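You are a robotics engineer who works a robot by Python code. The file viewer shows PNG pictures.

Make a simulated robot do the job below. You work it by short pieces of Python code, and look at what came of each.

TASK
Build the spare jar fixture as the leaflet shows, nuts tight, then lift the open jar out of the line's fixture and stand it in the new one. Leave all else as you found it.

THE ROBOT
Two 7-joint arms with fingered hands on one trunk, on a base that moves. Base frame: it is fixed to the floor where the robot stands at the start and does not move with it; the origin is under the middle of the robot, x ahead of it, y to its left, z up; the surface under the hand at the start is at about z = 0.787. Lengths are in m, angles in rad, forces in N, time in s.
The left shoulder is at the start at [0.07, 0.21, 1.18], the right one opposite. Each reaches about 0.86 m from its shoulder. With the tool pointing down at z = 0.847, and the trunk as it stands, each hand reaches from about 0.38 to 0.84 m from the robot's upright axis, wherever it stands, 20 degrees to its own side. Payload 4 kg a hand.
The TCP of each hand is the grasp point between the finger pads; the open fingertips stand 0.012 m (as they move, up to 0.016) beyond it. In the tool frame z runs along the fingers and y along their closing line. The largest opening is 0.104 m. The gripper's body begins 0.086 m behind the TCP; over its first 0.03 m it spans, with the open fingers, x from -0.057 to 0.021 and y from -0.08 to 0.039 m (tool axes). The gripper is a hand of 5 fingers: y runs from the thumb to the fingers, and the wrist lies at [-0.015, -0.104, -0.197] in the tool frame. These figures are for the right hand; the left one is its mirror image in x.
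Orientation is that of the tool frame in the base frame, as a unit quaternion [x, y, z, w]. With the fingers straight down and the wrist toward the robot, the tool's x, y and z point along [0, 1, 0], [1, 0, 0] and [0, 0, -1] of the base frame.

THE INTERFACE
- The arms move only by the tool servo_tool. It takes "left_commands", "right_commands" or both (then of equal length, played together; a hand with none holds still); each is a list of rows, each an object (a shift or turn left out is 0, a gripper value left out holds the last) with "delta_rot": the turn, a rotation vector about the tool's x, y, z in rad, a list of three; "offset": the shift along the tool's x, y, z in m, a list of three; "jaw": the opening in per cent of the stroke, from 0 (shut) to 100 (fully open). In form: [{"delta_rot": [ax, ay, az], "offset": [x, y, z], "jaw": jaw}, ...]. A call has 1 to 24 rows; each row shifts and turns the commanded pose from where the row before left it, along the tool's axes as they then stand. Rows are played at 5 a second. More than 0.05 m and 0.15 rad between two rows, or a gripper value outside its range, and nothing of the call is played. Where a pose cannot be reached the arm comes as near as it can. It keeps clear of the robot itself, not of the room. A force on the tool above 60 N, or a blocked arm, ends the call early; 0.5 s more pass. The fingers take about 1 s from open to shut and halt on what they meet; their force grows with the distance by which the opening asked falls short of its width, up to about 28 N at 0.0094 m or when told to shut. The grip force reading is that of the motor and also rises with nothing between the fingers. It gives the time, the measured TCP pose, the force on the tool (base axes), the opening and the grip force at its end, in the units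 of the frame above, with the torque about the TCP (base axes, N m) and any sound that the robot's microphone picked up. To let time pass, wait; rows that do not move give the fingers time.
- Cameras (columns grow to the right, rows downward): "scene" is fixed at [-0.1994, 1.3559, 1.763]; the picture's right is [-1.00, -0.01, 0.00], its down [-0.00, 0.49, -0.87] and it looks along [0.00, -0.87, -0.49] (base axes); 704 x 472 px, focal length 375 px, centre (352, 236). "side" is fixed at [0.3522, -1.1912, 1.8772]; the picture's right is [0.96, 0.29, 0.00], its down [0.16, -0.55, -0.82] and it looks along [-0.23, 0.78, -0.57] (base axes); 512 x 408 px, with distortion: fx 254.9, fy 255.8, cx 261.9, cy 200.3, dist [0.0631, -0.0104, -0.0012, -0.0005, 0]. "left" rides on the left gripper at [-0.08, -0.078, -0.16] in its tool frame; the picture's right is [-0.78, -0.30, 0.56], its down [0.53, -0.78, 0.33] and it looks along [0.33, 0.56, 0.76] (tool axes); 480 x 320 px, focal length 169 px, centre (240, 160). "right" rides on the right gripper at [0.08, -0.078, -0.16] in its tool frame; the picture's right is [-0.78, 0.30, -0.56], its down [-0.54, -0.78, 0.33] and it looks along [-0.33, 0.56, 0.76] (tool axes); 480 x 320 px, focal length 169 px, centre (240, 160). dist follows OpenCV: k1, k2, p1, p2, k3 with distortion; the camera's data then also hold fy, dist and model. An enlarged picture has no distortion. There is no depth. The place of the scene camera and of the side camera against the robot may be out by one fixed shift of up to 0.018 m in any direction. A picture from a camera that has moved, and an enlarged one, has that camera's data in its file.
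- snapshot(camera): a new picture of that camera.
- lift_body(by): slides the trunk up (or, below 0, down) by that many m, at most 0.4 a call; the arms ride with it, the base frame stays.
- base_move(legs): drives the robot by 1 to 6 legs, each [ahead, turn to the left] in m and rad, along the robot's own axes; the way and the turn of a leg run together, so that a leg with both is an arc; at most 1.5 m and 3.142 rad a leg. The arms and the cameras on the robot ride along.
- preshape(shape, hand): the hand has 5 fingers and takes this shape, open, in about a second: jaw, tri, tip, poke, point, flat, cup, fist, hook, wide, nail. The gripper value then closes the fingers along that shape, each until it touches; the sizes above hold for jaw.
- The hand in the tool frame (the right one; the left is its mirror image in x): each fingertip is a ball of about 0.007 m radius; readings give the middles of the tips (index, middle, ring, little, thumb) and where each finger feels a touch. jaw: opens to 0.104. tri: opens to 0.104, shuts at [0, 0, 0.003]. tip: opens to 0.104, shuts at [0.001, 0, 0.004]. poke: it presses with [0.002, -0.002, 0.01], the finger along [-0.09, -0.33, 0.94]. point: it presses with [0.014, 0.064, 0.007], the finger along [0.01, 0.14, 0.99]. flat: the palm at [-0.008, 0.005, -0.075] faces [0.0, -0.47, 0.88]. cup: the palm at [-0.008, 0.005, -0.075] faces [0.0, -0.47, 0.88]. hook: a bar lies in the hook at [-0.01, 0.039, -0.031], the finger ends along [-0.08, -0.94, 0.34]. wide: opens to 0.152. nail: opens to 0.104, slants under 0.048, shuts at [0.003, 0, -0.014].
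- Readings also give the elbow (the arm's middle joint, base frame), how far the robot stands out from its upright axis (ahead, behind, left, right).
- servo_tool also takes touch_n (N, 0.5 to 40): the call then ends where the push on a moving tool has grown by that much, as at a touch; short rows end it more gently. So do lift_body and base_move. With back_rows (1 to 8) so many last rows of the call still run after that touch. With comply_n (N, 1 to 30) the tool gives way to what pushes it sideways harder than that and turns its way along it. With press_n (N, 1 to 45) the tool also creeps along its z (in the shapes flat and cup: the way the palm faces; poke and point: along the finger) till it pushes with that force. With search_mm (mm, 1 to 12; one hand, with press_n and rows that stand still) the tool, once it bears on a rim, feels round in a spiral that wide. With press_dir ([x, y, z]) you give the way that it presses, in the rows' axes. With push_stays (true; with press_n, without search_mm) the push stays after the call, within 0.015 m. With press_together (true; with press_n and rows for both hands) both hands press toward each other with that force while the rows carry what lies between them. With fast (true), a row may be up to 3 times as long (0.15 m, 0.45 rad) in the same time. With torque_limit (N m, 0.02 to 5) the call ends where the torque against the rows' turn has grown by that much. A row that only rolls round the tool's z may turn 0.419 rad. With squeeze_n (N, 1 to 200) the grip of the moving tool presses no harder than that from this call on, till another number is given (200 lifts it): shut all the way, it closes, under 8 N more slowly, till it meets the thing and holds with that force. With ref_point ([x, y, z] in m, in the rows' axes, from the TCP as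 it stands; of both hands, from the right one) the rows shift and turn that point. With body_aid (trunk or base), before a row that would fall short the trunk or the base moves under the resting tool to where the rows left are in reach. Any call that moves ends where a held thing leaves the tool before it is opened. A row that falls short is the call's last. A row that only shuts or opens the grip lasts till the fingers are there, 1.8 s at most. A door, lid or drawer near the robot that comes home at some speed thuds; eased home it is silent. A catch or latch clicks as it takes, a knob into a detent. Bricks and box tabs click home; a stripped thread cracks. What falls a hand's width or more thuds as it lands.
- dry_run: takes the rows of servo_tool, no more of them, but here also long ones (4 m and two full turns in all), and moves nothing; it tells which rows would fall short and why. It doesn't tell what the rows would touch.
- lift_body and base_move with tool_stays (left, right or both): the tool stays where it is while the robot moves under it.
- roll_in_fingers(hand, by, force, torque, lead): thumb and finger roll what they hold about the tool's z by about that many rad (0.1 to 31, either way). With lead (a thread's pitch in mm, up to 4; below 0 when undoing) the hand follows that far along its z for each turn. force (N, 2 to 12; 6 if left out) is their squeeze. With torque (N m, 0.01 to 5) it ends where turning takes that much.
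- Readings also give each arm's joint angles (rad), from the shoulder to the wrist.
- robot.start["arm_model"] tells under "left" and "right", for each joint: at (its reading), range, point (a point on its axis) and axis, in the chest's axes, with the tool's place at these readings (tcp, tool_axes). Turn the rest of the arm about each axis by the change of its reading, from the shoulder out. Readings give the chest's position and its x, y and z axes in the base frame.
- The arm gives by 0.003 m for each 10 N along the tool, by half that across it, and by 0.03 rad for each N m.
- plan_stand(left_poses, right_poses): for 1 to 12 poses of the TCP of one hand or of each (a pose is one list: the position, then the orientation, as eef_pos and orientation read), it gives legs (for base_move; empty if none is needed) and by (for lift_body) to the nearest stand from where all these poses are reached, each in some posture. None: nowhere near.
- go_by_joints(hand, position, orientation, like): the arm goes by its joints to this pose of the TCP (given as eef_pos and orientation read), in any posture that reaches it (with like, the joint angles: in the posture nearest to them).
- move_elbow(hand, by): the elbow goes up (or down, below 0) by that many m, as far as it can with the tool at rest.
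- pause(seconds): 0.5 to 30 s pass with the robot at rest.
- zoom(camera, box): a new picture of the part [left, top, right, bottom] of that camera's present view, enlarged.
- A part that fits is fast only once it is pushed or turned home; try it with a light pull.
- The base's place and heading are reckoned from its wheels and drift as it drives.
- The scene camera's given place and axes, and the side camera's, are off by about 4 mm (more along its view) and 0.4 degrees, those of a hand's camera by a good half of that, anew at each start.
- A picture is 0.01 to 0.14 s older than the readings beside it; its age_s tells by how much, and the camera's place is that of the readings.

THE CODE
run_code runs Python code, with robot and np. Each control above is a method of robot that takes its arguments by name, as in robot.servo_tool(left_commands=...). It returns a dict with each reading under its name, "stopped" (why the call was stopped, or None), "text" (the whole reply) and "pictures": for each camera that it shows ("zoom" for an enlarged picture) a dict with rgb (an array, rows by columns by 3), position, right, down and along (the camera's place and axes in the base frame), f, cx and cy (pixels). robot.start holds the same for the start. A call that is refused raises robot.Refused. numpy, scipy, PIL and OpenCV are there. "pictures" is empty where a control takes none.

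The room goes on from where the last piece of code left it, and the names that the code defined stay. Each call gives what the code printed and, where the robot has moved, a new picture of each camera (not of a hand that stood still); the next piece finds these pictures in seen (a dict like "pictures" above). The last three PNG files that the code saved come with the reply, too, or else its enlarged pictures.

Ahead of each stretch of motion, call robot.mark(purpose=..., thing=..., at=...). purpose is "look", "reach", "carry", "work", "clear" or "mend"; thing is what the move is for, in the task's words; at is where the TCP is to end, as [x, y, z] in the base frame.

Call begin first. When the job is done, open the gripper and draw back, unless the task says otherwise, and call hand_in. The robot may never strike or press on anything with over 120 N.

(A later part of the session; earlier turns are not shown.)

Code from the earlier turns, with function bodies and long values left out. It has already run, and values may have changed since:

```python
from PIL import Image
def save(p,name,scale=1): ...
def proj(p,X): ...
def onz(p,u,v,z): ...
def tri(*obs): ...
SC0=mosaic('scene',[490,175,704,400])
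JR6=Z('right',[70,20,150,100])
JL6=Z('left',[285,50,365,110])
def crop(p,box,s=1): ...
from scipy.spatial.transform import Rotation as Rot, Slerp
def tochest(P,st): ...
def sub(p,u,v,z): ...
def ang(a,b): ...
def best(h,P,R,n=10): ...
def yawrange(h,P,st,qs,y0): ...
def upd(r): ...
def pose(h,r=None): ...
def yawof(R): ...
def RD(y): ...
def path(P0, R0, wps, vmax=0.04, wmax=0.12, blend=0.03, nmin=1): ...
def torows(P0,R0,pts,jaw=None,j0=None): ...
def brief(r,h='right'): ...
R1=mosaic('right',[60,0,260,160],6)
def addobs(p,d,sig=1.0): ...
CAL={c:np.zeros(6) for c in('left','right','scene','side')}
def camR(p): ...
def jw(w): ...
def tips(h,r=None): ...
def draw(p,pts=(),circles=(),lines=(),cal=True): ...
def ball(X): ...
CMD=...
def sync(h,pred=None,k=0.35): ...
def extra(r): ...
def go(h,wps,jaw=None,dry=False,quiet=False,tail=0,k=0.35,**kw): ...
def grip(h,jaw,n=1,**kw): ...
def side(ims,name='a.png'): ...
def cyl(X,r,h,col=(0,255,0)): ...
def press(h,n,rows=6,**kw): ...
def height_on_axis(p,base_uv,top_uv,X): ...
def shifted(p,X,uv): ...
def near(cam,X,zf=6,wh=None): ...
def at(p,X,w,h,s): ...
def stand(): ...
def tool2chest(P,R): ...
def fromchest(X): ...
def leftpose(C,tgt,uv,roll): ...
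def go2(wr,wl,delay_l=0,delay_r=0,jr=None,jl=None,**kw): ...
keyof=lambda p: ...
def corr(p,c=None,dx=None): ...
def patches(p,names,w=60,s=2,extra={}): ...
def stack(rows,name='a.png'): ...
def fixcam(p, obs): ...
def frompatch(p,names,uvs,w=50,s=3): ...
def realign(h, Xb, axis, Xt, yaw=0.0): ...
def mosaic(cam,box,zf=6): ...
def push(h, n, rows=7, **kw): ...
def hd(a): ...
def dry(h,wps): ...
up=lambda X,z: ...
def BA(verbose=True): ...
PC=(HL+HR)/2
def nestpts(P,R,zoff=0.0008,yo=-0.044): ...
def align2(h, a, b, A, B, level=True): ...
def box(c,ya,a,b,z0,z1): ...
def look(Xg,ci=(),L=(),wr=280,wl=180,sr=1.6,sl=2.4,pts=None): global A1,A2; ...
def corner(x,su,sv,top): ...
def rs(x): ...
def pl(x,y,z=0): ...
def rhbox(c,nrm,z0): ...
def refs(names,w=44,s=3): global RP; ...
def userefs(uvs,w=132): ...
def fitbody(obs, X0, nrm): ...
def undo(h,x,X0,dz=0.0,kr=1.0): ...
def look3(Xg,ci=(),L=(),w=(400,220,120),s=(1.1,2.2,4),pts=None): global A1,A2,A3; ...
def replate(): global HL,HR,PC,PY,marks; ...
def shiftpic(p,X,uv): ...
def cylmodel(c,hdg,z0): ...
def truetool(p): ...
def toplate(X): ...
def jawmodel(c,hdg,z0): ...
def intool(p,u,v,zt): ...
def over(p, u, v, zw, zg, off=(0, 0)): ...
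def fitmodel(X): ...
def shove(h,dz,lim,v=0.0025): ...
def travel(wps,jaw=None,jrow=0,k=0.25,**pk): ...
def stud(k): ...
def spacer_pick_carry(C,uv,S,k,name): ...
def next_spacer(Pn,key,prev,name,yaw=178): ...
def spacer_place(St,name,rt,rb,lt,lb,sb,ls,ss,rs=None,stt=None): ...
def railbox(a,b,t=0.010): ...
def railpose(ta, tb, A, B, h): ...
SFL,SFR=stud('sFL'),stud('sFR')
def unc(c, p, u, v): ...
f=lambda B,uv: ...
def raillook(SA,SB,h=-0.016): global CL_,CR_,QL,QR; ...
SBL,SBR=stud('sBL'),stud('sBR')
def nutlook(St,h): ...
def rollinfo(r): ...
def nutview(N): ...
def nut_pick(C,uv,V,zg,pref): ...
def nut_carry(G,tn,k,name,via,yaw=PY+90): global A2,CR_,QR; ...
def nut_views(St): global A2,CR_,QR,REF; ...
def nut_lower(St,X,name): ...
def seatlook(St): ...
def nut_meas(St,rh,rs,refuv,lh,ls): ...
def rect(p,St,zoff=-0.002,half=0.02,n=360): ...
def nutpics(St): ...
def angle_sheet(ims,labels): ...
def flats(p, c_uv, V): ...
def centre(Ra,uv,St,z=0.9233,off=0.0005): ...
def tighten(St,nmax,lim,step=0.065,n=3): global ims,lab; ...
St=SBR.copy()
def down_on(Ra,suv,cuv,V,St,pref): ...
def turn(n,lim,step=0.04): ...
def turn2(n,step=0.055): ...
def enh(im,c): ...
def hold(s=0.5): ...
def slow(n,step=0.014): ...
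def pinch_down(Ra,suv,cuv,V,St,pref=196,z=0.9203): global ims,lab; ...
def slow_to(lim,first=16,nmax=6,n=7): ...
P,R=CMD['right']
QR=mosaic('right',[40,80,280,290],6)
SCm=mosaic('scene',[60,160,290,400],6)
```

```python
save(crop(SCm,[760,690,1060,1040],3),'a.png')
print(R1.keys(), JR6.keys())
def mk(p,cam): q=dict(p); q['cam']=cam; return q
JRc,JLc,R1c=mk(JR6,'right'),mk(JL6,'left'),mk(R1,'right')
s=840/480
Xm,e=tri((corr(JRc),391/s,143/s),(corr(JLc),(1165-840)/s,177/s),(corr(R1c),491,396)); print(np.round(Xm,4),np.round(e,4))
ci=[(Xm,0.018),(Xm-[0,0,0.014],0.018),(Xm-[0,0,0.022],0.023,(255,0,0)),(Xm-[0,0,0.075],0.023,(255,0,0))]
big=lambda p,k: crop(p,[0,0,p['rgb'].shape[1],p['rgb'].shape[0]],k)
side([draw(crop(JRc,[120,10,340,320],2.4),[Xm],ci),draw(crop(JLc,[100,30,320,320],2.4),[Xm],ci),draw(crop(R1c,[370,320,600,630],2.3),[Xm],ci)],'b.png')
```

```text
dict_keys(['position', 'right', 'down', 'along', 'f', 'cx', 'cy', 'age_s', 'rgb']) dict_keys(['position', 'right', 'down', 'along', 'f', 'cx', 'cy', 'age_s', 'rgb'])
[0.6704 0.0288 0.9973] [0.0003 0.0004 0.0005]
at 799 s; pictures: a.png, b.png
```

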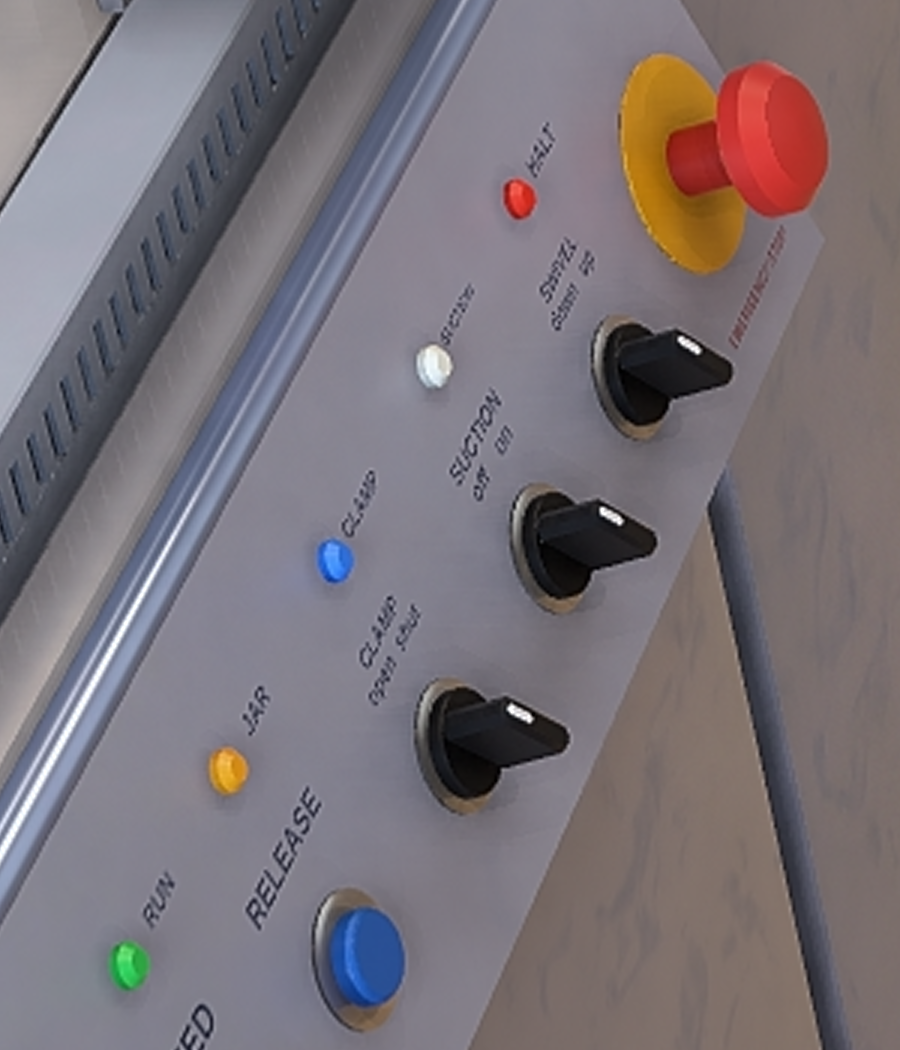

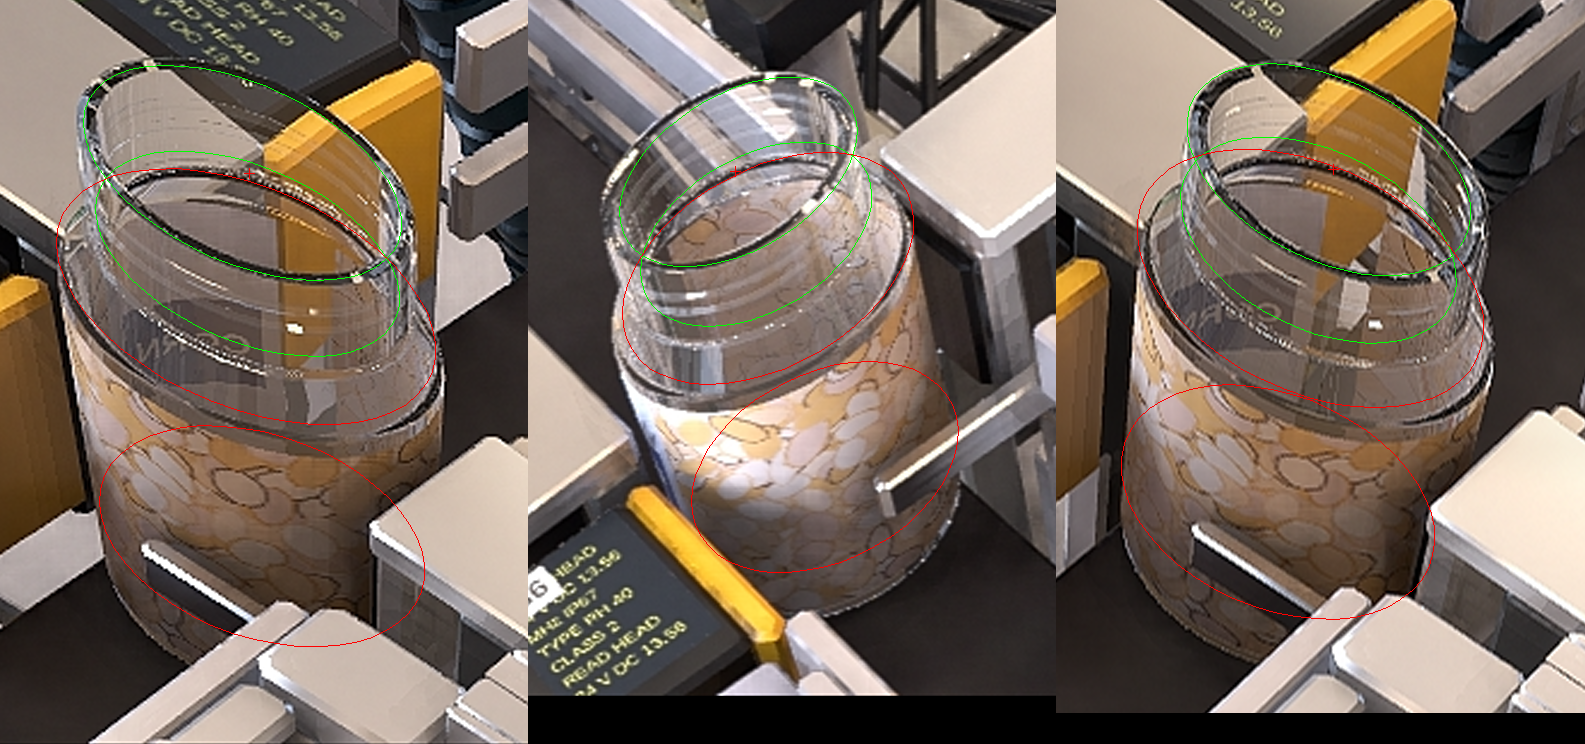

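```python
SC0c=dict(SC0); print(SC0.get('cam'),CAL.keys())
Q=corr(R1c); QJ=corr(JRc); QLj=corr(JLc)
pts={'post_top':[(Q,736,357),(QJ,820/s,97/s)],'blk_corner':[(Q,699,484),(QJ,781/s,322/s),(QLj,(1185-840)/s,75/s)],
 'clamp_c1':[(Q,531,543),(QJ,480/s,402/s),(QLj,(1345-840)/s,232/s)],'clamp_c2':[(Q,585,498),(QJ,566/s,337/s),(QLj,(1272-840)/s,165/s)],
 'anvil_c':[(Q,290,338),(QJ,53/s,46/s),(QLj,(876-840)/s,392/s)],'pin_end':[(Q,433,551),(QJ,317/s,415/s),(QLj,(1272-840)/s,405/s)]}
for k,o in pts.items():
    X,e=tri(*o); print(k,np.round(X-Xm,4),np.round(e,4))
print(Xm)
save(SC0,'a.png',0.9)
```

```text
scene dict_keys(['left', 'right', 'scene', 'side'])
post_top [ 0.0547 -0.0518  0.0335] [0.0001 0.0001]
blk_corner [ 0.09   -0.0443 -0.0628] [0.0028 0.002  0.0009]
clamp_c1 [-0.0146 -0.0281 -0.0345] [0.0008 0.0006 0.0007]
clamp_c2 [ 0.0152 -0.0289 -0.0332] [0.0019 0.0018 0.0005]
anvil_c [ 0.0052  0.068  -0.0293] [0.0101 0.0093 0.0194]
pin_end [-0.0253 -0.0003 -0.0587] [0.0013 0.001  0.001 ]
[0.6704 0.0288 0.9973]
at 799 s; pictures: a.png
```

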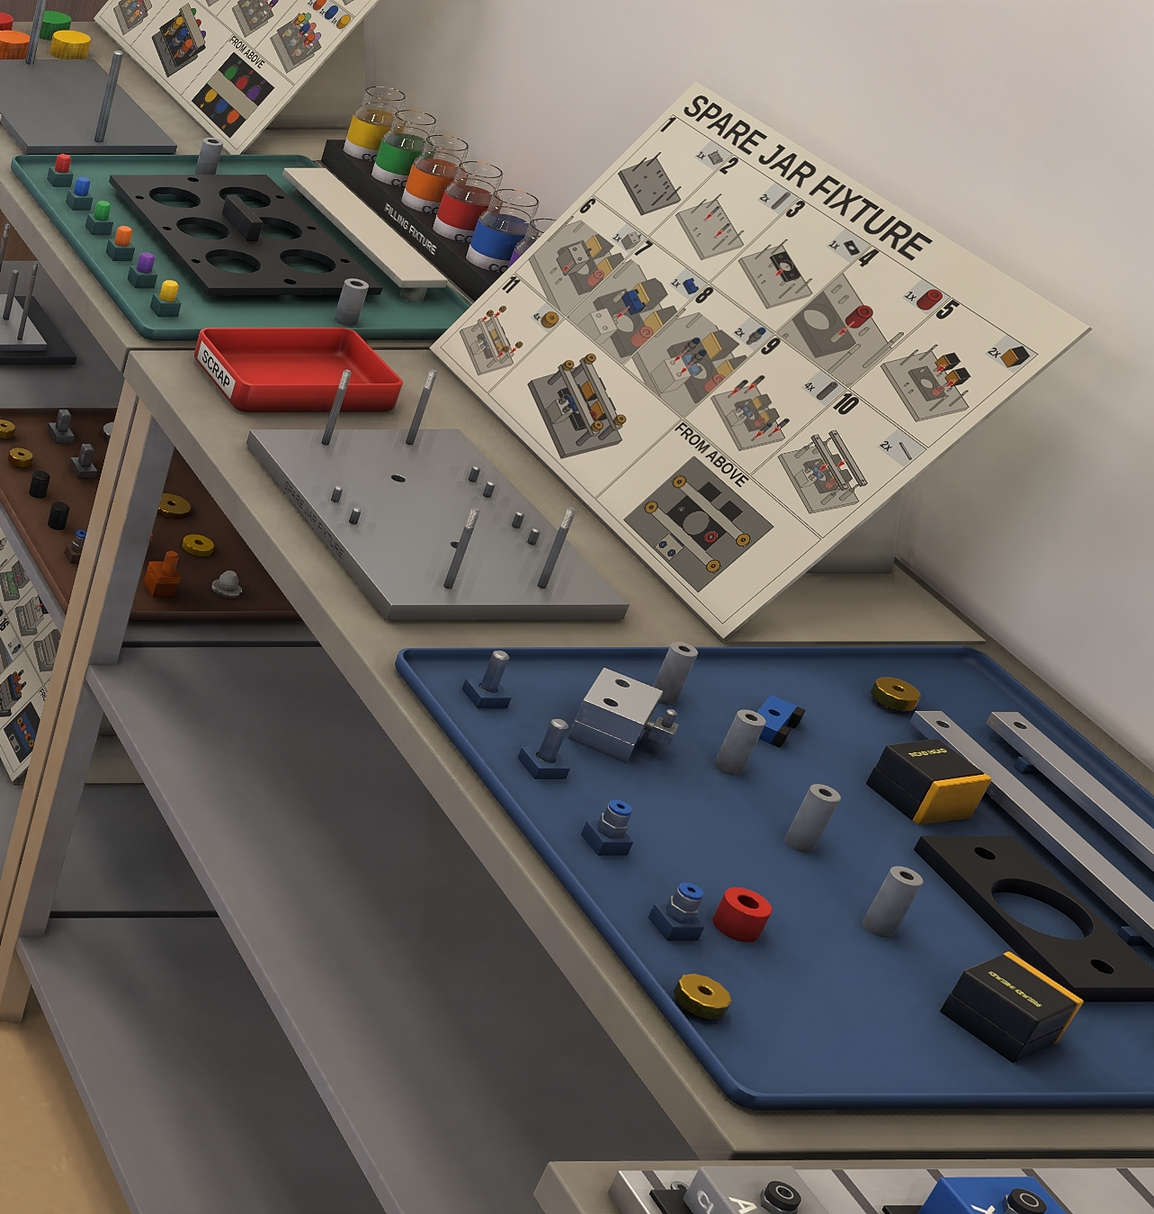

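```python
Sq=crop(SCm,[330,370,650,620],4); save(Sq,'a.png'); print(Sq['position'],corr(Sq)['position'])
SDm=mosaic('side',[330,180,420,260],6); save(crop(SDm,[0,0,540,480],2.2),'b.png')
```

```text
[-0.1995  1.357   1.763 ] [-0.3239  1.39    1.7642]
at 799 s; pictures: a.png, b.png
```

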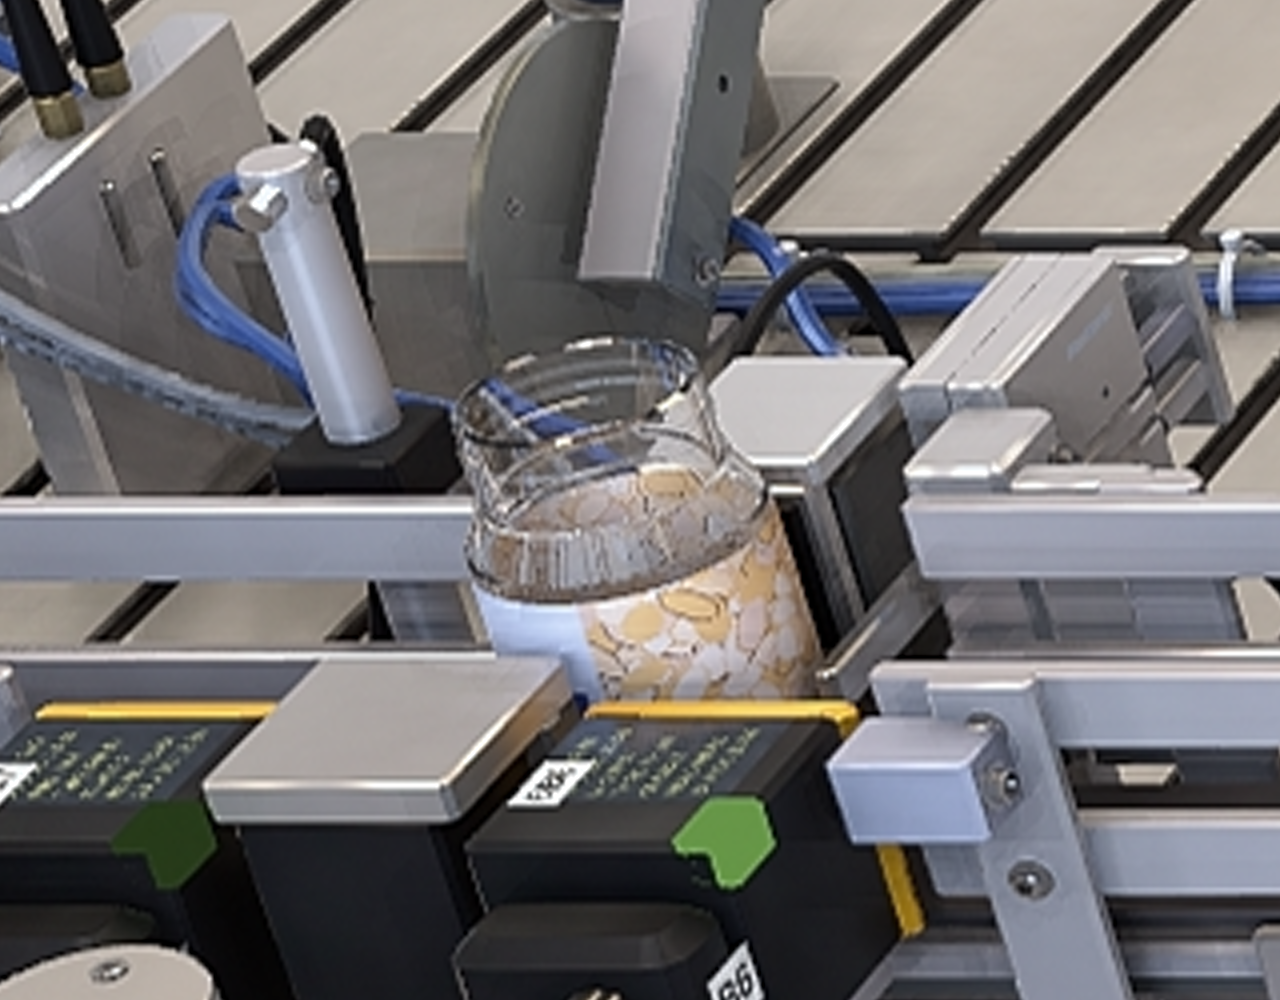

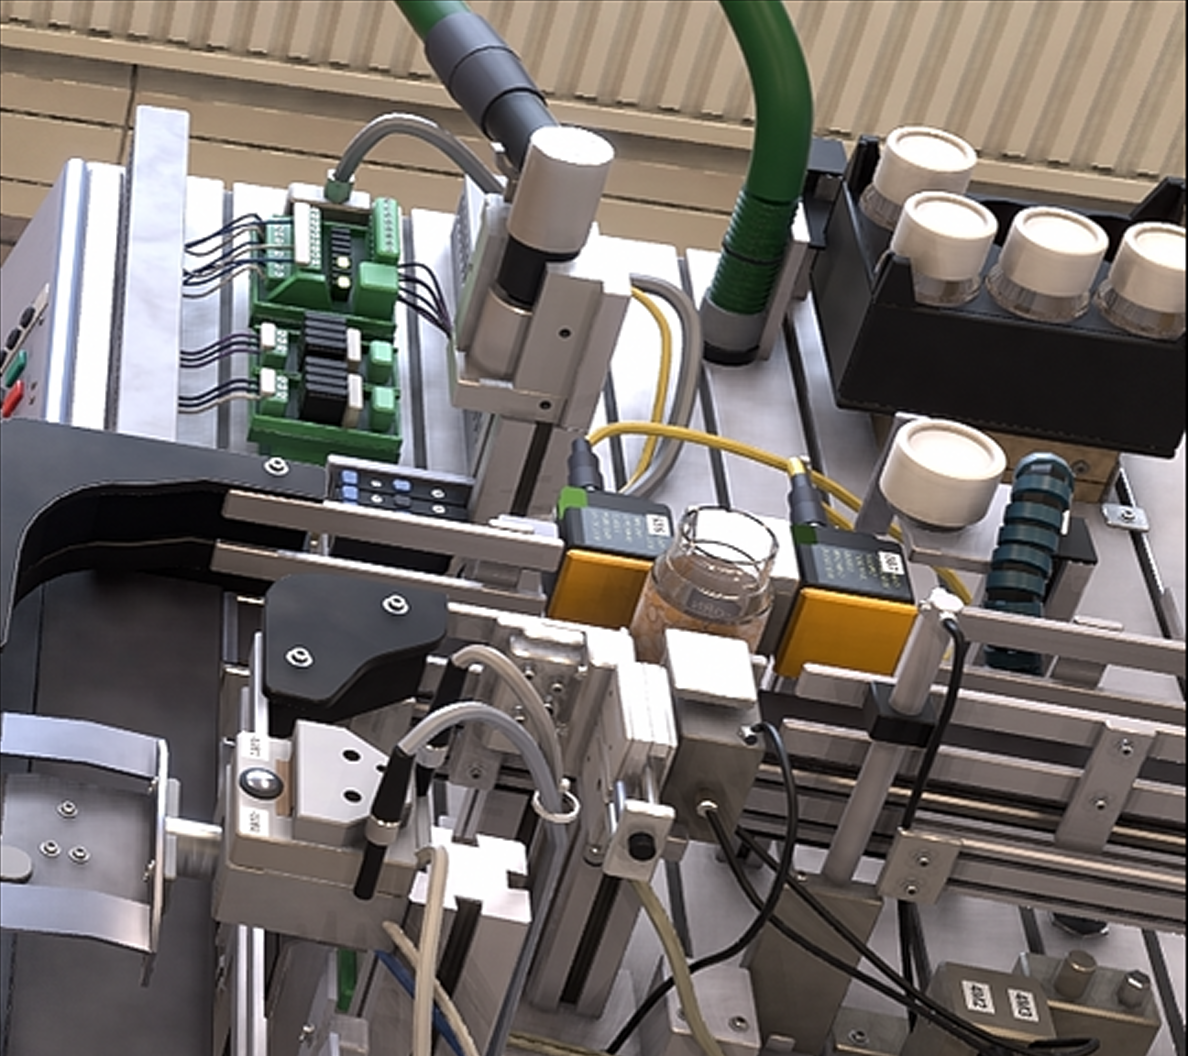

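```python
def rawshift(p,X,uv):
    q=dict(p); d=np.array(uv)+.5-proj(q,X); q['cx']+=d[0]; q['cy']+=d[1]; return q
Ss=rawshift(Sq,Xm,(580,392)); Sd=rawshift(crop(SDm,[0,0,540,480],2.2),Xm,(730,538)); Sfull=rawshift(crop(SCm,[0,0,1379,1439],0.9),Xm,((330+580/4)*0.9,(370+392/4)*0.9))
print(Xm)
for k,o in {'post':[(Q,736,357),(Ss,276,158),(Sd,945,598)],'clamp near corner':[(Q,531,543),(Ss,808,462)],'anvil':[(Ss,207,783),(Q,368,289)],
   'suction head':[(Sfull,313,566),(Sd,573,147)],'cap':[(Sfull,219,508),(Sd,946,450),(Q,382,82)],'swivel sensor':[(Sfull,748,140),(Sd,460,660)],'swivel cable top':[(Sfull,685,152),(Sd,470,708)],
   'frame top':[(Sfull,886,283),(Sd,0,0)]}.items():
    X,e=tri(*o); print(k,np.round(X,3),'rel',np.round((X-Xm)*1000),np.round(e,4))
print(CAL['scene'],CAL['side'])
r=robot.start; print(r['robot x, y, heading'],r['stands out'],r['chest position'])
```

```text
[0.6704 0.0288 0.9973]
post [ 0.74  -0.017  1.019] rel [ 70. -46.  21.] [0.0015 0.001  0.0013]
clamp near corner [ 0.653 -0.001  0.966] rel [-17. -30. -31.] [0.0005 0.0005]
anvil [0.71  0.095 0.96 ] rel [ 39.  67. -37.] [0.0004 0.0004]
suction head [0.615 0.271 1.028] rel [-56. 242.  31.] [0.0015 0.0015]
cap [0.77  0.134 0.986] rel [ 99. 105. -11.] [0.0016 0.0023 0.0016]
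swivel sensor [ 0.518 -0.249  1.121] rel [-152. -278.  123.] [0.0159 0.0159]
swivel cable top [ 0.547 -0.237  1.106] rel [-124. -266.  109.] [0.007 0.007]
frame top [0.317 0.084 1.151] rel [-354.   55.  153.] [0.0352 0.0352]
[ 0.1242  0.0154 -0.0299 -0.0029 -0.0776 -0.0433] [ 0.1144 -0.0398  0.0404  0.0017 -0.0687 -0.0493]
[0.0003, -0.0156, 0.004] [0.622, 0.27, 0.565, 0.524] [-0.0, -0.0148, 1.1802]
at 799 s; pictures: none, as the robot has not moved
```

```python
def odo2true(p):
    q=corr(p); Rs=camR(p)@camR(q).T; return Rs,np.array(p['position'])-Rs@q['position']
for cam in('scene','side'):
    p=robot.zoom(camera=cam,box=[100,100,300,260])['pictures']['zoom']; p['cam']=cam
    Rs,ts=odo2true(p); print(cam,np.round(Rs@np.array([-0.6284,0.0805,0])+ts,3),np.round(np.degrees(Rot.from_matrix(Rs).as_rotvec()),2), 'plate',np.round(Rs@PC+ts,3))
E=tri((Sfull,915,665),(Sfull,915,665.1))[0] if False else None
for nm,uv,z in[('estop',(915,665),0.75),('cab floor',(972,1110),0.08),('panel low',(690,1230),0.68)]: print(nm,np.round(onz(Sfull,*uv,z),3))
```

```text
scene [-0.62   0.075  0.003] [-0.16  0.01 -5.09] plate [-1.114  0.034  0.859]
side [-0.619  0.077 -0.012] [-0.11  0.02 -4.85] plate [-1.113  0.034  0.844]
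estop [0.346 0.002 0.75 ]
cab floor [ 0.428 -0.123  0.08 ]
panel low [0.358 0.501 0.68 ]
at 799 s; pictures: 1943_zoom.png, 1944_zoom.png
```

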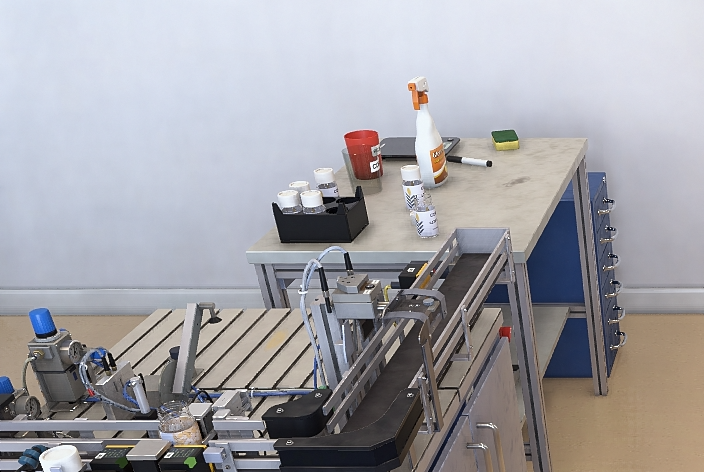

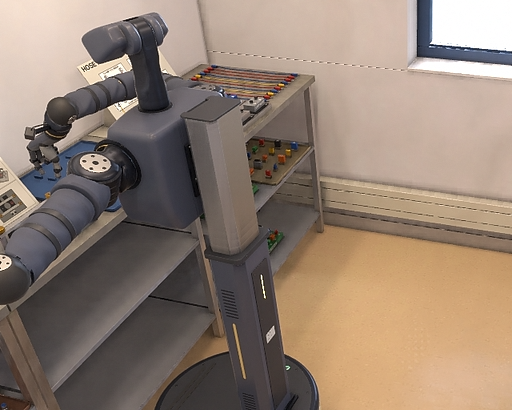

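```python
W=np.array([-1.156,0.26,1.16]); d_=dry('right',[(W,RD(137))])
if 'every row is in reach' in d_['text']:
    robot.mark(purpose='reach',thing='open jar',at=[0.67,0.03,0.993])
    r=go('right',[(W,RD(137))],k=1.0); r=upd(robot.preshape(shape='tri',hand='right')); print(r['right_elbow'],r['left_elbow'],r['stands out'],r['left_fingertips'])
    BENCH=dict(odo=r['robot x, y, heading'])
    r=upd(robot.base_move(legs=[[0,-2.862],[0.587,0]])); print(r['stopped'],r['robot x, y, heading'],r['right_eef_pos'],r['left_eef_pos'])
```

```text
every row is in reach
right fingertips at the last pose, as now bent (base frame): [[-1.177, 0.28, 1.155], [-1.148, 0.264, 1.206], [-1.135, 0.274, 1.215], [-1.126, 0.28, 1.222], [-1.136, 0.241, 1.156]]
t=801.0 right P=[-1.1554  0.2615  1.1595] yaw=136.77 tilt=0.51 F=[0.1, -0.2, -0.5] M=[0.03, 0.0, 0.0] w=0.0423 g=0.0 stop=None
   err mm [ 0.6  1.5 -0.5] rot [-0.03 -0.51 -0.23] []
[-0.9349, 0.4747, 1.3465] [-0.6162, -0.4695, 1.1498] [0.576, 0.27, 0.613, 0.482] [[-0.0063, 0.0576, 0.0026], [0.0109, 0.0592, 0.0042], [0.0277, 0.0601, -0.0003], [0.0432, 0.0567, -0.0194], [-0.0005, -0.0597, 0.0016]]
None [-0.0868, 0.2795, 0.364] [0.468, 0.279, 1.1605] [0.1865, 0.8052, 1.1469]
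at 813 s; pictures: scene, right, left, side
```

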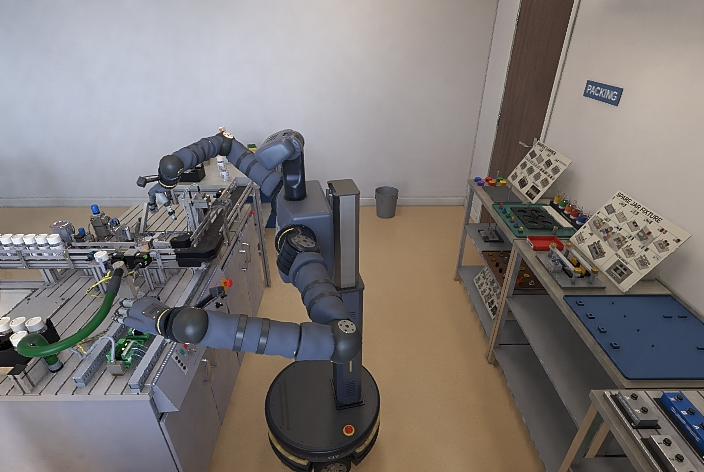

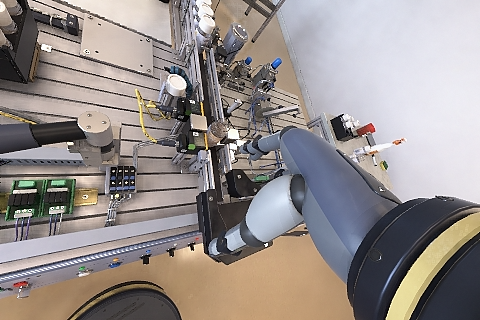

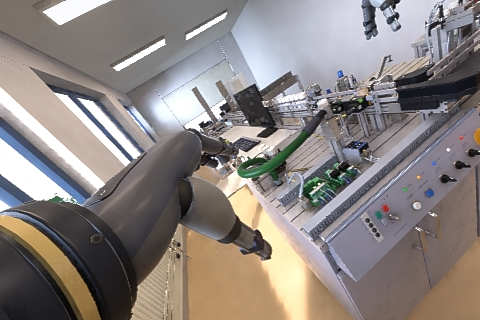

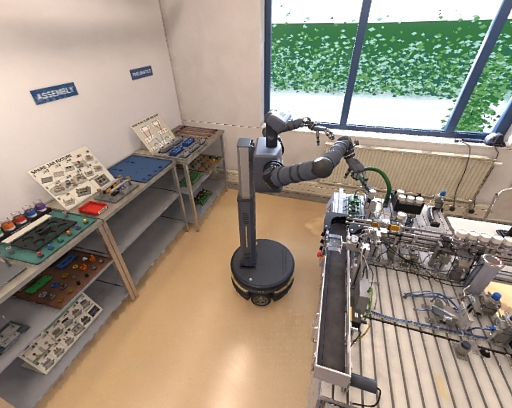

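```python
sync('right'); sync('left')
J1=mosaic('right',[160,70,280,190],6); save(crop(J1,[0,0,720,720],1.5),'a.png')
PL=mosaic('left',[360,110,480,230],6); save(crop(PL,[0,0,720,720],1.5),'b.png')
J2=mosaic('left',[310,70,390,135],6); save(crop(J2,[0,0,480,390],2.4),'c.png')
```

```text
at 824 s; pictures: a.png, b.png, c.png
```

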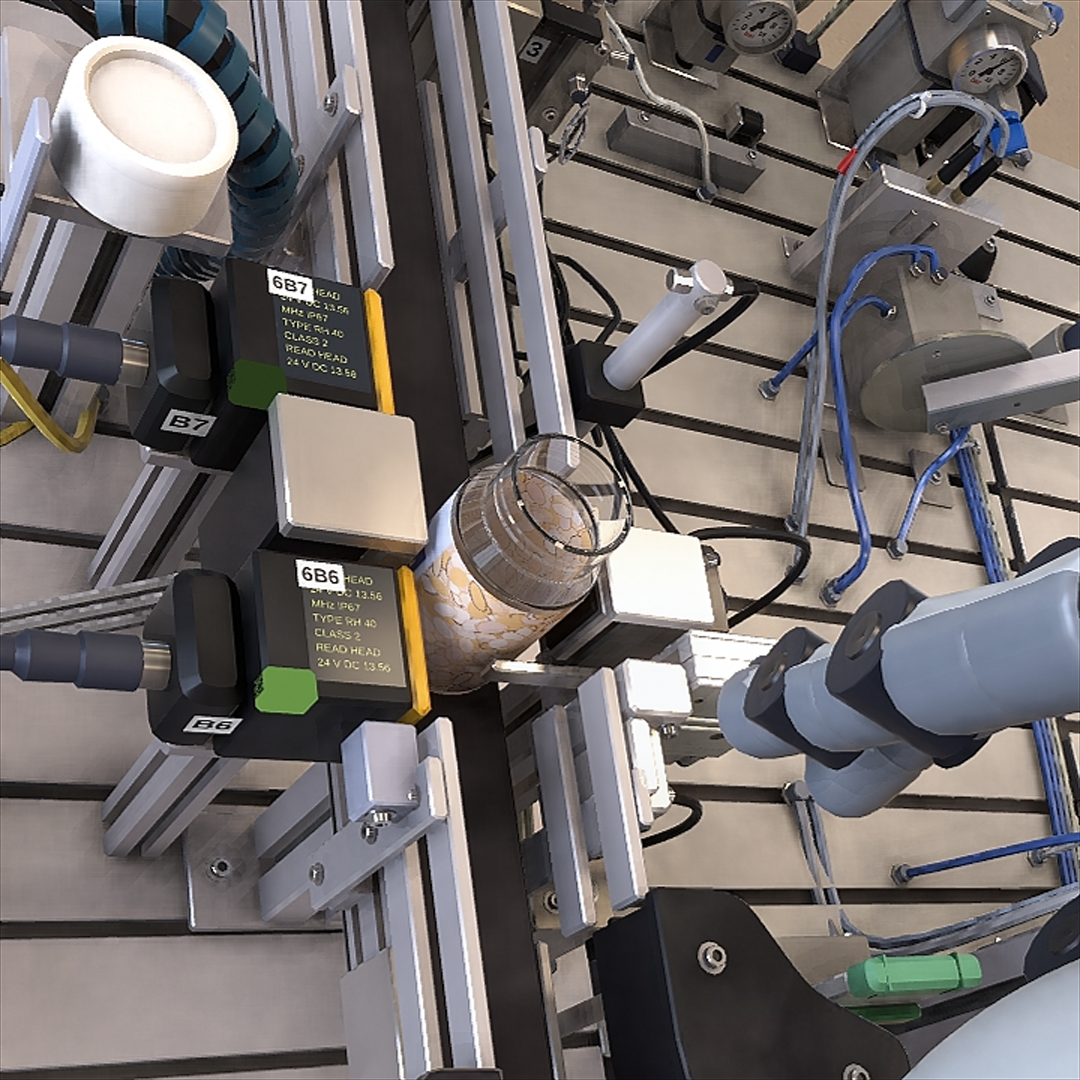

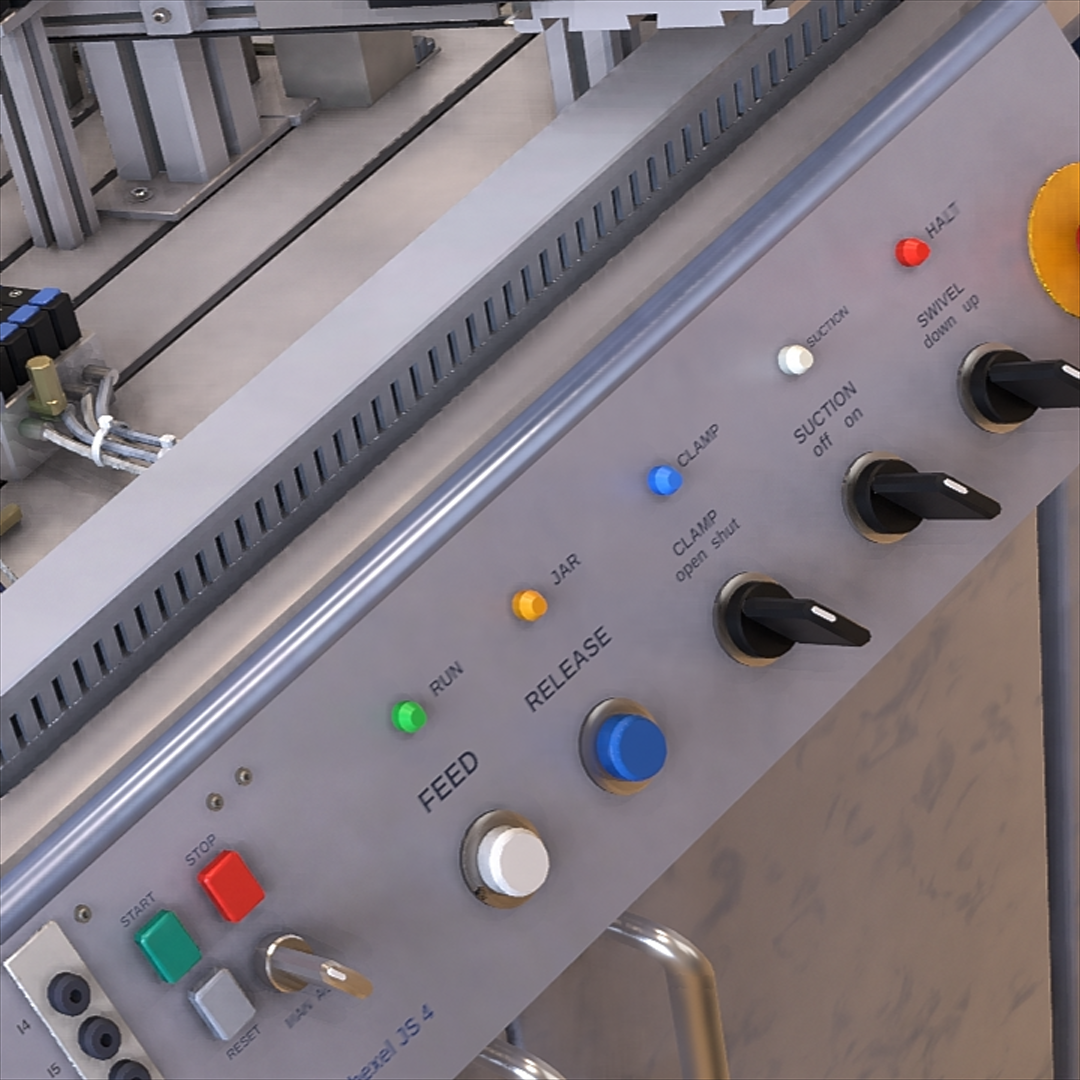

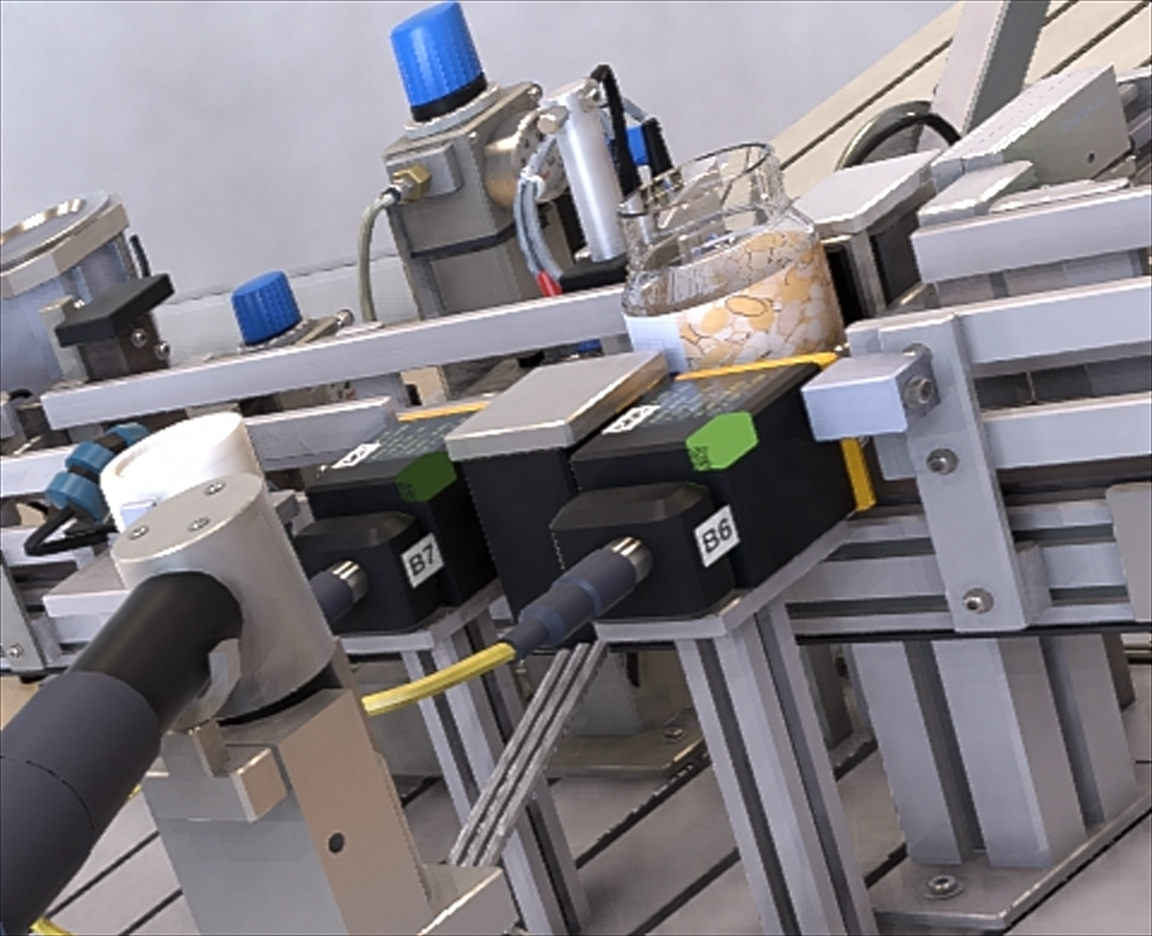

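```python
Ja=crop(J1,[0,0,720,720],1.5); Jb=crop(J2,[0,0,480,390],2.4)
XJ,e=tri(f(Ja,(567,494)),f(Jb,(697,180))); print(np.round(XJ,4),np.round(e,4))
XP,e=tri(f(Ja,(708,277)),f(Jb,(568,92))); print(np.round(XP,4),np.round(e,4),np.round((XP-XJ)*1000))
dpsi=np.degrees(np.arctan2(*(XP-XJ)[1::-1]))-np.degrees(np.arctan2(-46,70)); print('frame turn',dpsi)
q=corr(Ja); a_,b_=onz(q,548,300,0.965),onz(q,640,900,0.965); print('rail dir',np.degrees(np.arctan2(*(a_-b_)[1::-1])))
p=robot.snapshot(camera='right'); print(p['pictures']['right']['position'],J1['position'])
ci=[(XJ,0.019),(XJ-[0,0,0.017],0.019),(XJ-[0,0,0.025],0.023,(255,0,0)),(XJ-[0,0,0.088],0.023,(255,0,0))]
side([draw(crop(Ja,[380,380,700,720],2),[XJ],ci),draw(crop(Jb,[560,100,900,440],2),[XJ],ci)])
psi=-70+9; Rj=RD(psi); Gj=XJ-Rj@np.array([0,0.0007,0])-[0,0,0.005]
dry('right',[(up(Gj,1.10),Rj),(Gj,Rj)])
```

```text
[0.6671 0.2089 0.9992] [0.0013 0.0013]
[0.745  0.1709 1.0176] [0.0019 0.0019] [ 78. -38.  18.]
frame turn 7.296723007164175
rail dir 8.09019510512767
[0.4331 0.3853 1.3167] [0.4332 0.3853 1.3166]
every row is in reach
right fingertips at the last pose, as now bent (base frame): [[0.703, 0.162, 0.99], [0.689, 0.153, 0.989], [0.643, 0.203, 1.048], [0.632, 0.2, 1.055], [0.639, 0.261, 0.992]]
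at 827 s; pictures: scene, side, a.png
```

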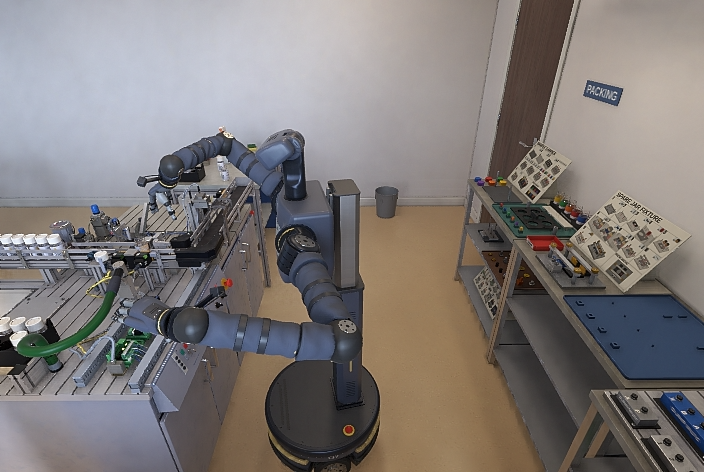

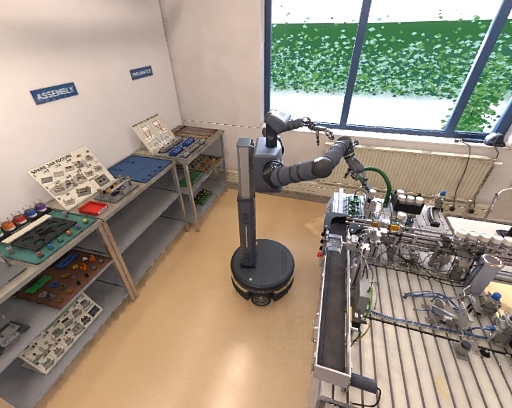

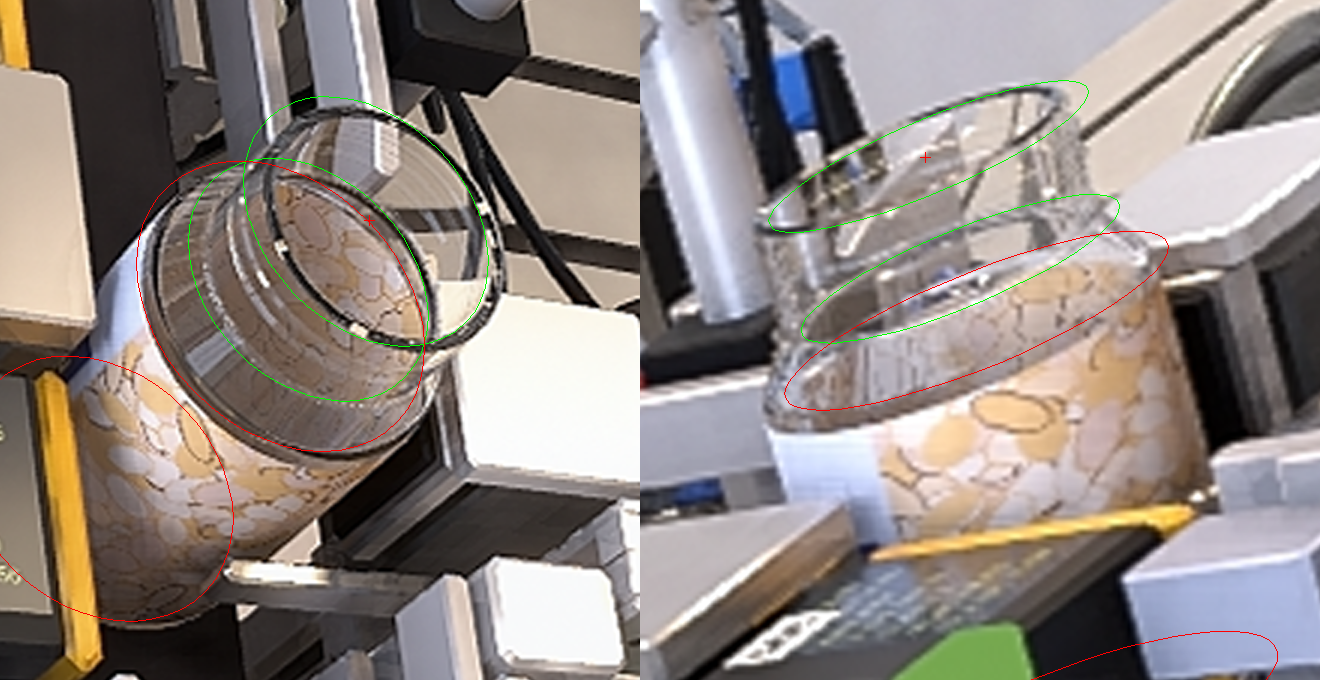

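```python
XJ=onz(corr(Ja),567.5,494.5,0.9982); psi=-62; Rj=RD(psi); Gj=XJ-Rj@np.array([0,0.0007,0])-[0,0,0.005]
robot.mark(purpose='reach',thing='open jar',at=Gj.tolist())
r=travel([(up(Gj,1.10)+[-0.01,0.004,0],Rj),(up(Gj,1.032),None)],jaw=jw(0.054),k=0.6,blend=0.02); print(r['right_elbow'],r['right_fingertips'])
def jarmodel(X,n=(0,0,1)):
    n=np.array(n,float); return [(X,0.019),(X-0.017*n,0.019),(X-0.025*n,0.023,(255,0,0)),(X-0.088*n,0.023,(255,0,0))]
Ka=at(near('right',XJ,6,(130,110)),XJ-[0,0,0.01],620,560,1.3); Kb=at(near('left',XJ),XJ,260,250,2.9)
side([draw(Ka,[XJ,XP],jarmodel(XJ)),draw(Kb,[XJ],jarmodel(XJ))])
```

```text
t=830.2 right P=[0.6675 0.2078 1.0322] yaw=298.02 tilt=0.16 F=[0.3, -0.8, 0.3] M=[0.02, 0.01, 0.02] w=0.0517 g=0.0 stop=None
   err [ 1.  -0.3  0.2] []
[0.3789, 0.0822, 1.2619] [[0.0089, 0.0339, 0.004], [-0.0089, 0.0333, 0.0044], [-0.0252, -0.0076, -0.0553], [-0.0369, -0.0085, -0.0619], [-0.0002, -0.0355, 0.0033]]
at 830 s; pictures: scene, right, side, a.png
```

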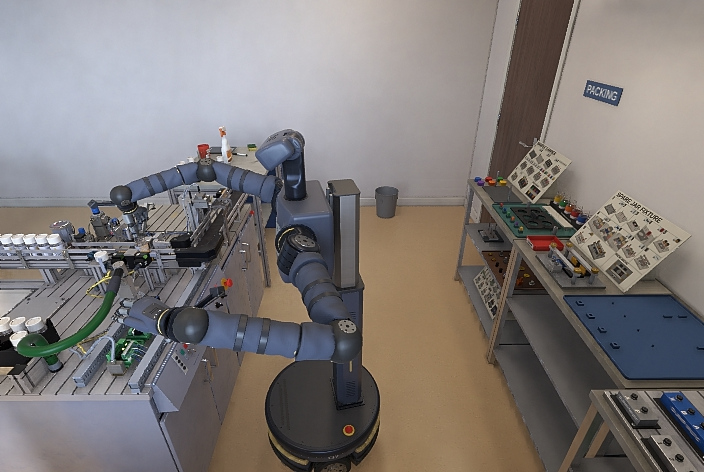

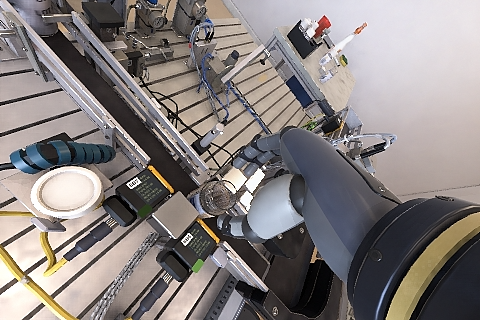

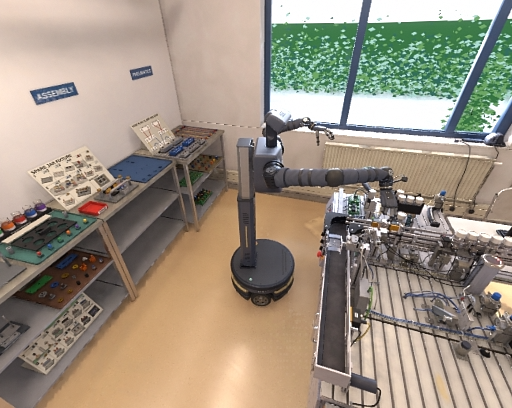

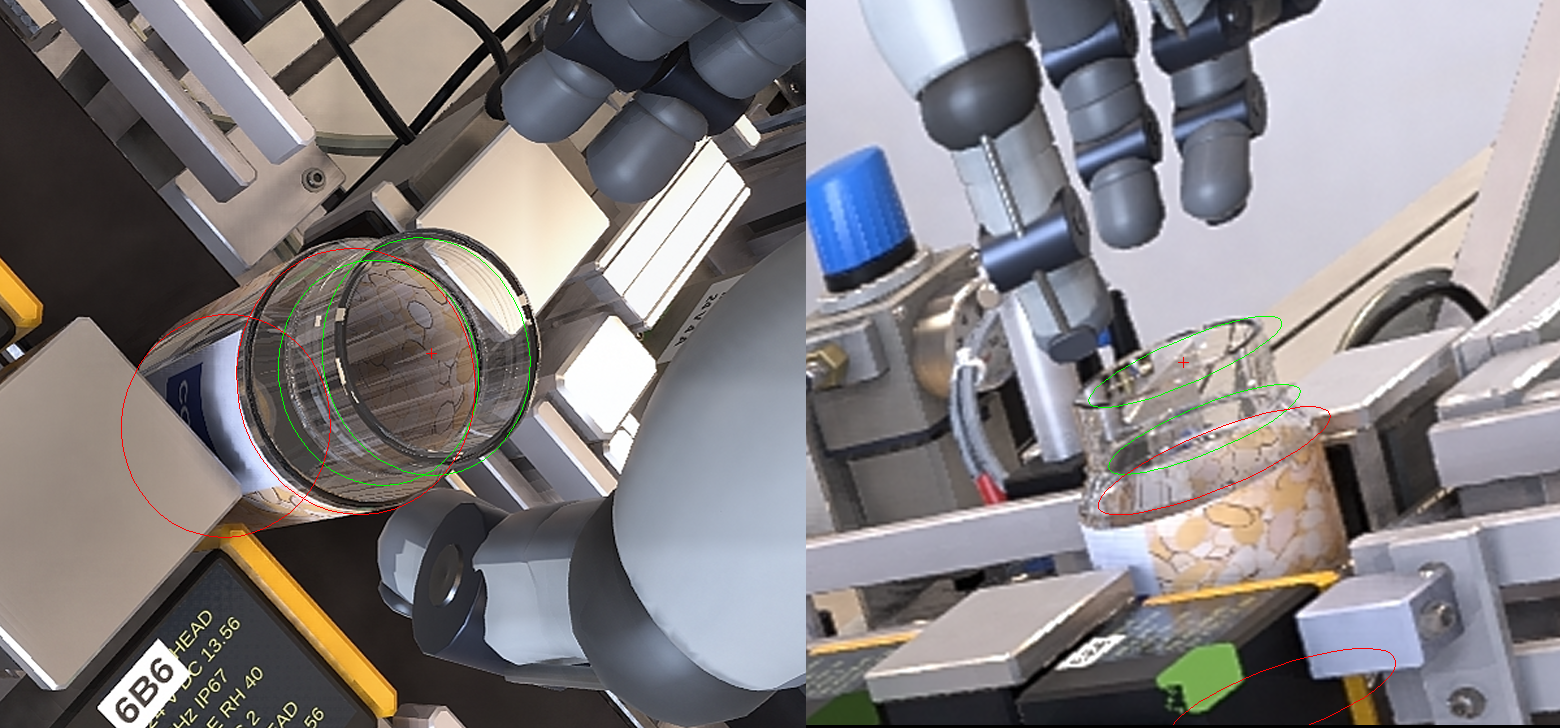

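```python
c0=intool(Ka,440.5,348.5,0.034); print(np.round(c0*1000,1))
P,R=CMD['right']; G=up(P+R@(c0-[0,0.0005,0]),0.9928)
r=go('right',[(up(G,1.015),None),(G,None)],vmax=0.011,k=0,blend=0.004)
r=grip('right',0,squeeze_n=14)
XJ2=up(G,0.9982)
Ka=at(near('right',XJ2,6,(130,110)),XJ2-[0,0,0.02],620,560,1.3); Kb=at(near('left',XJ2),XJ2,260,250,2.9)
side([draw(Ka,[],jarmodel(XJ2)),draw(Kb,[],[])])
```

```text
[-3.4  1.9 34. ]
t=831.7 right P=[0.6653 0.2046 0.9913] yaw=298.02 tilt=0.16 F=[-0.3, -0.3, 0.1] M=[-0.01, -0.01, -0.02] w=0.0517 g=0.1 stop=None
   err mm [ 0.5 -0.5 -1.5] rot [ 0.06 -0.03  0.01] []
t=834.1 right P=[0.6647 0.2049 0.9918] yaw=298.02 tilt=0.16 F=[0.1, -0.2, 0.0] M=[0.01, 0.03, -0.01] w=0.0294 g=13.9 stop=None
    [0.0085, 0.0218, 0.0037] [0.0004, -0.024, 0.0036] ['left_mean force: [0.08, -0.04, 0.11]', 'right_mean force: [0.17, 0.01, 0.05]', 'right_touch: [[0.0083, 0.0173, 0.0041], [-0.0066, 0.0173, 0.0053], -, -, [0.0014, -0.019, 0.0019]]']
at 834 s; pictures: scene, right, side, a.png
```

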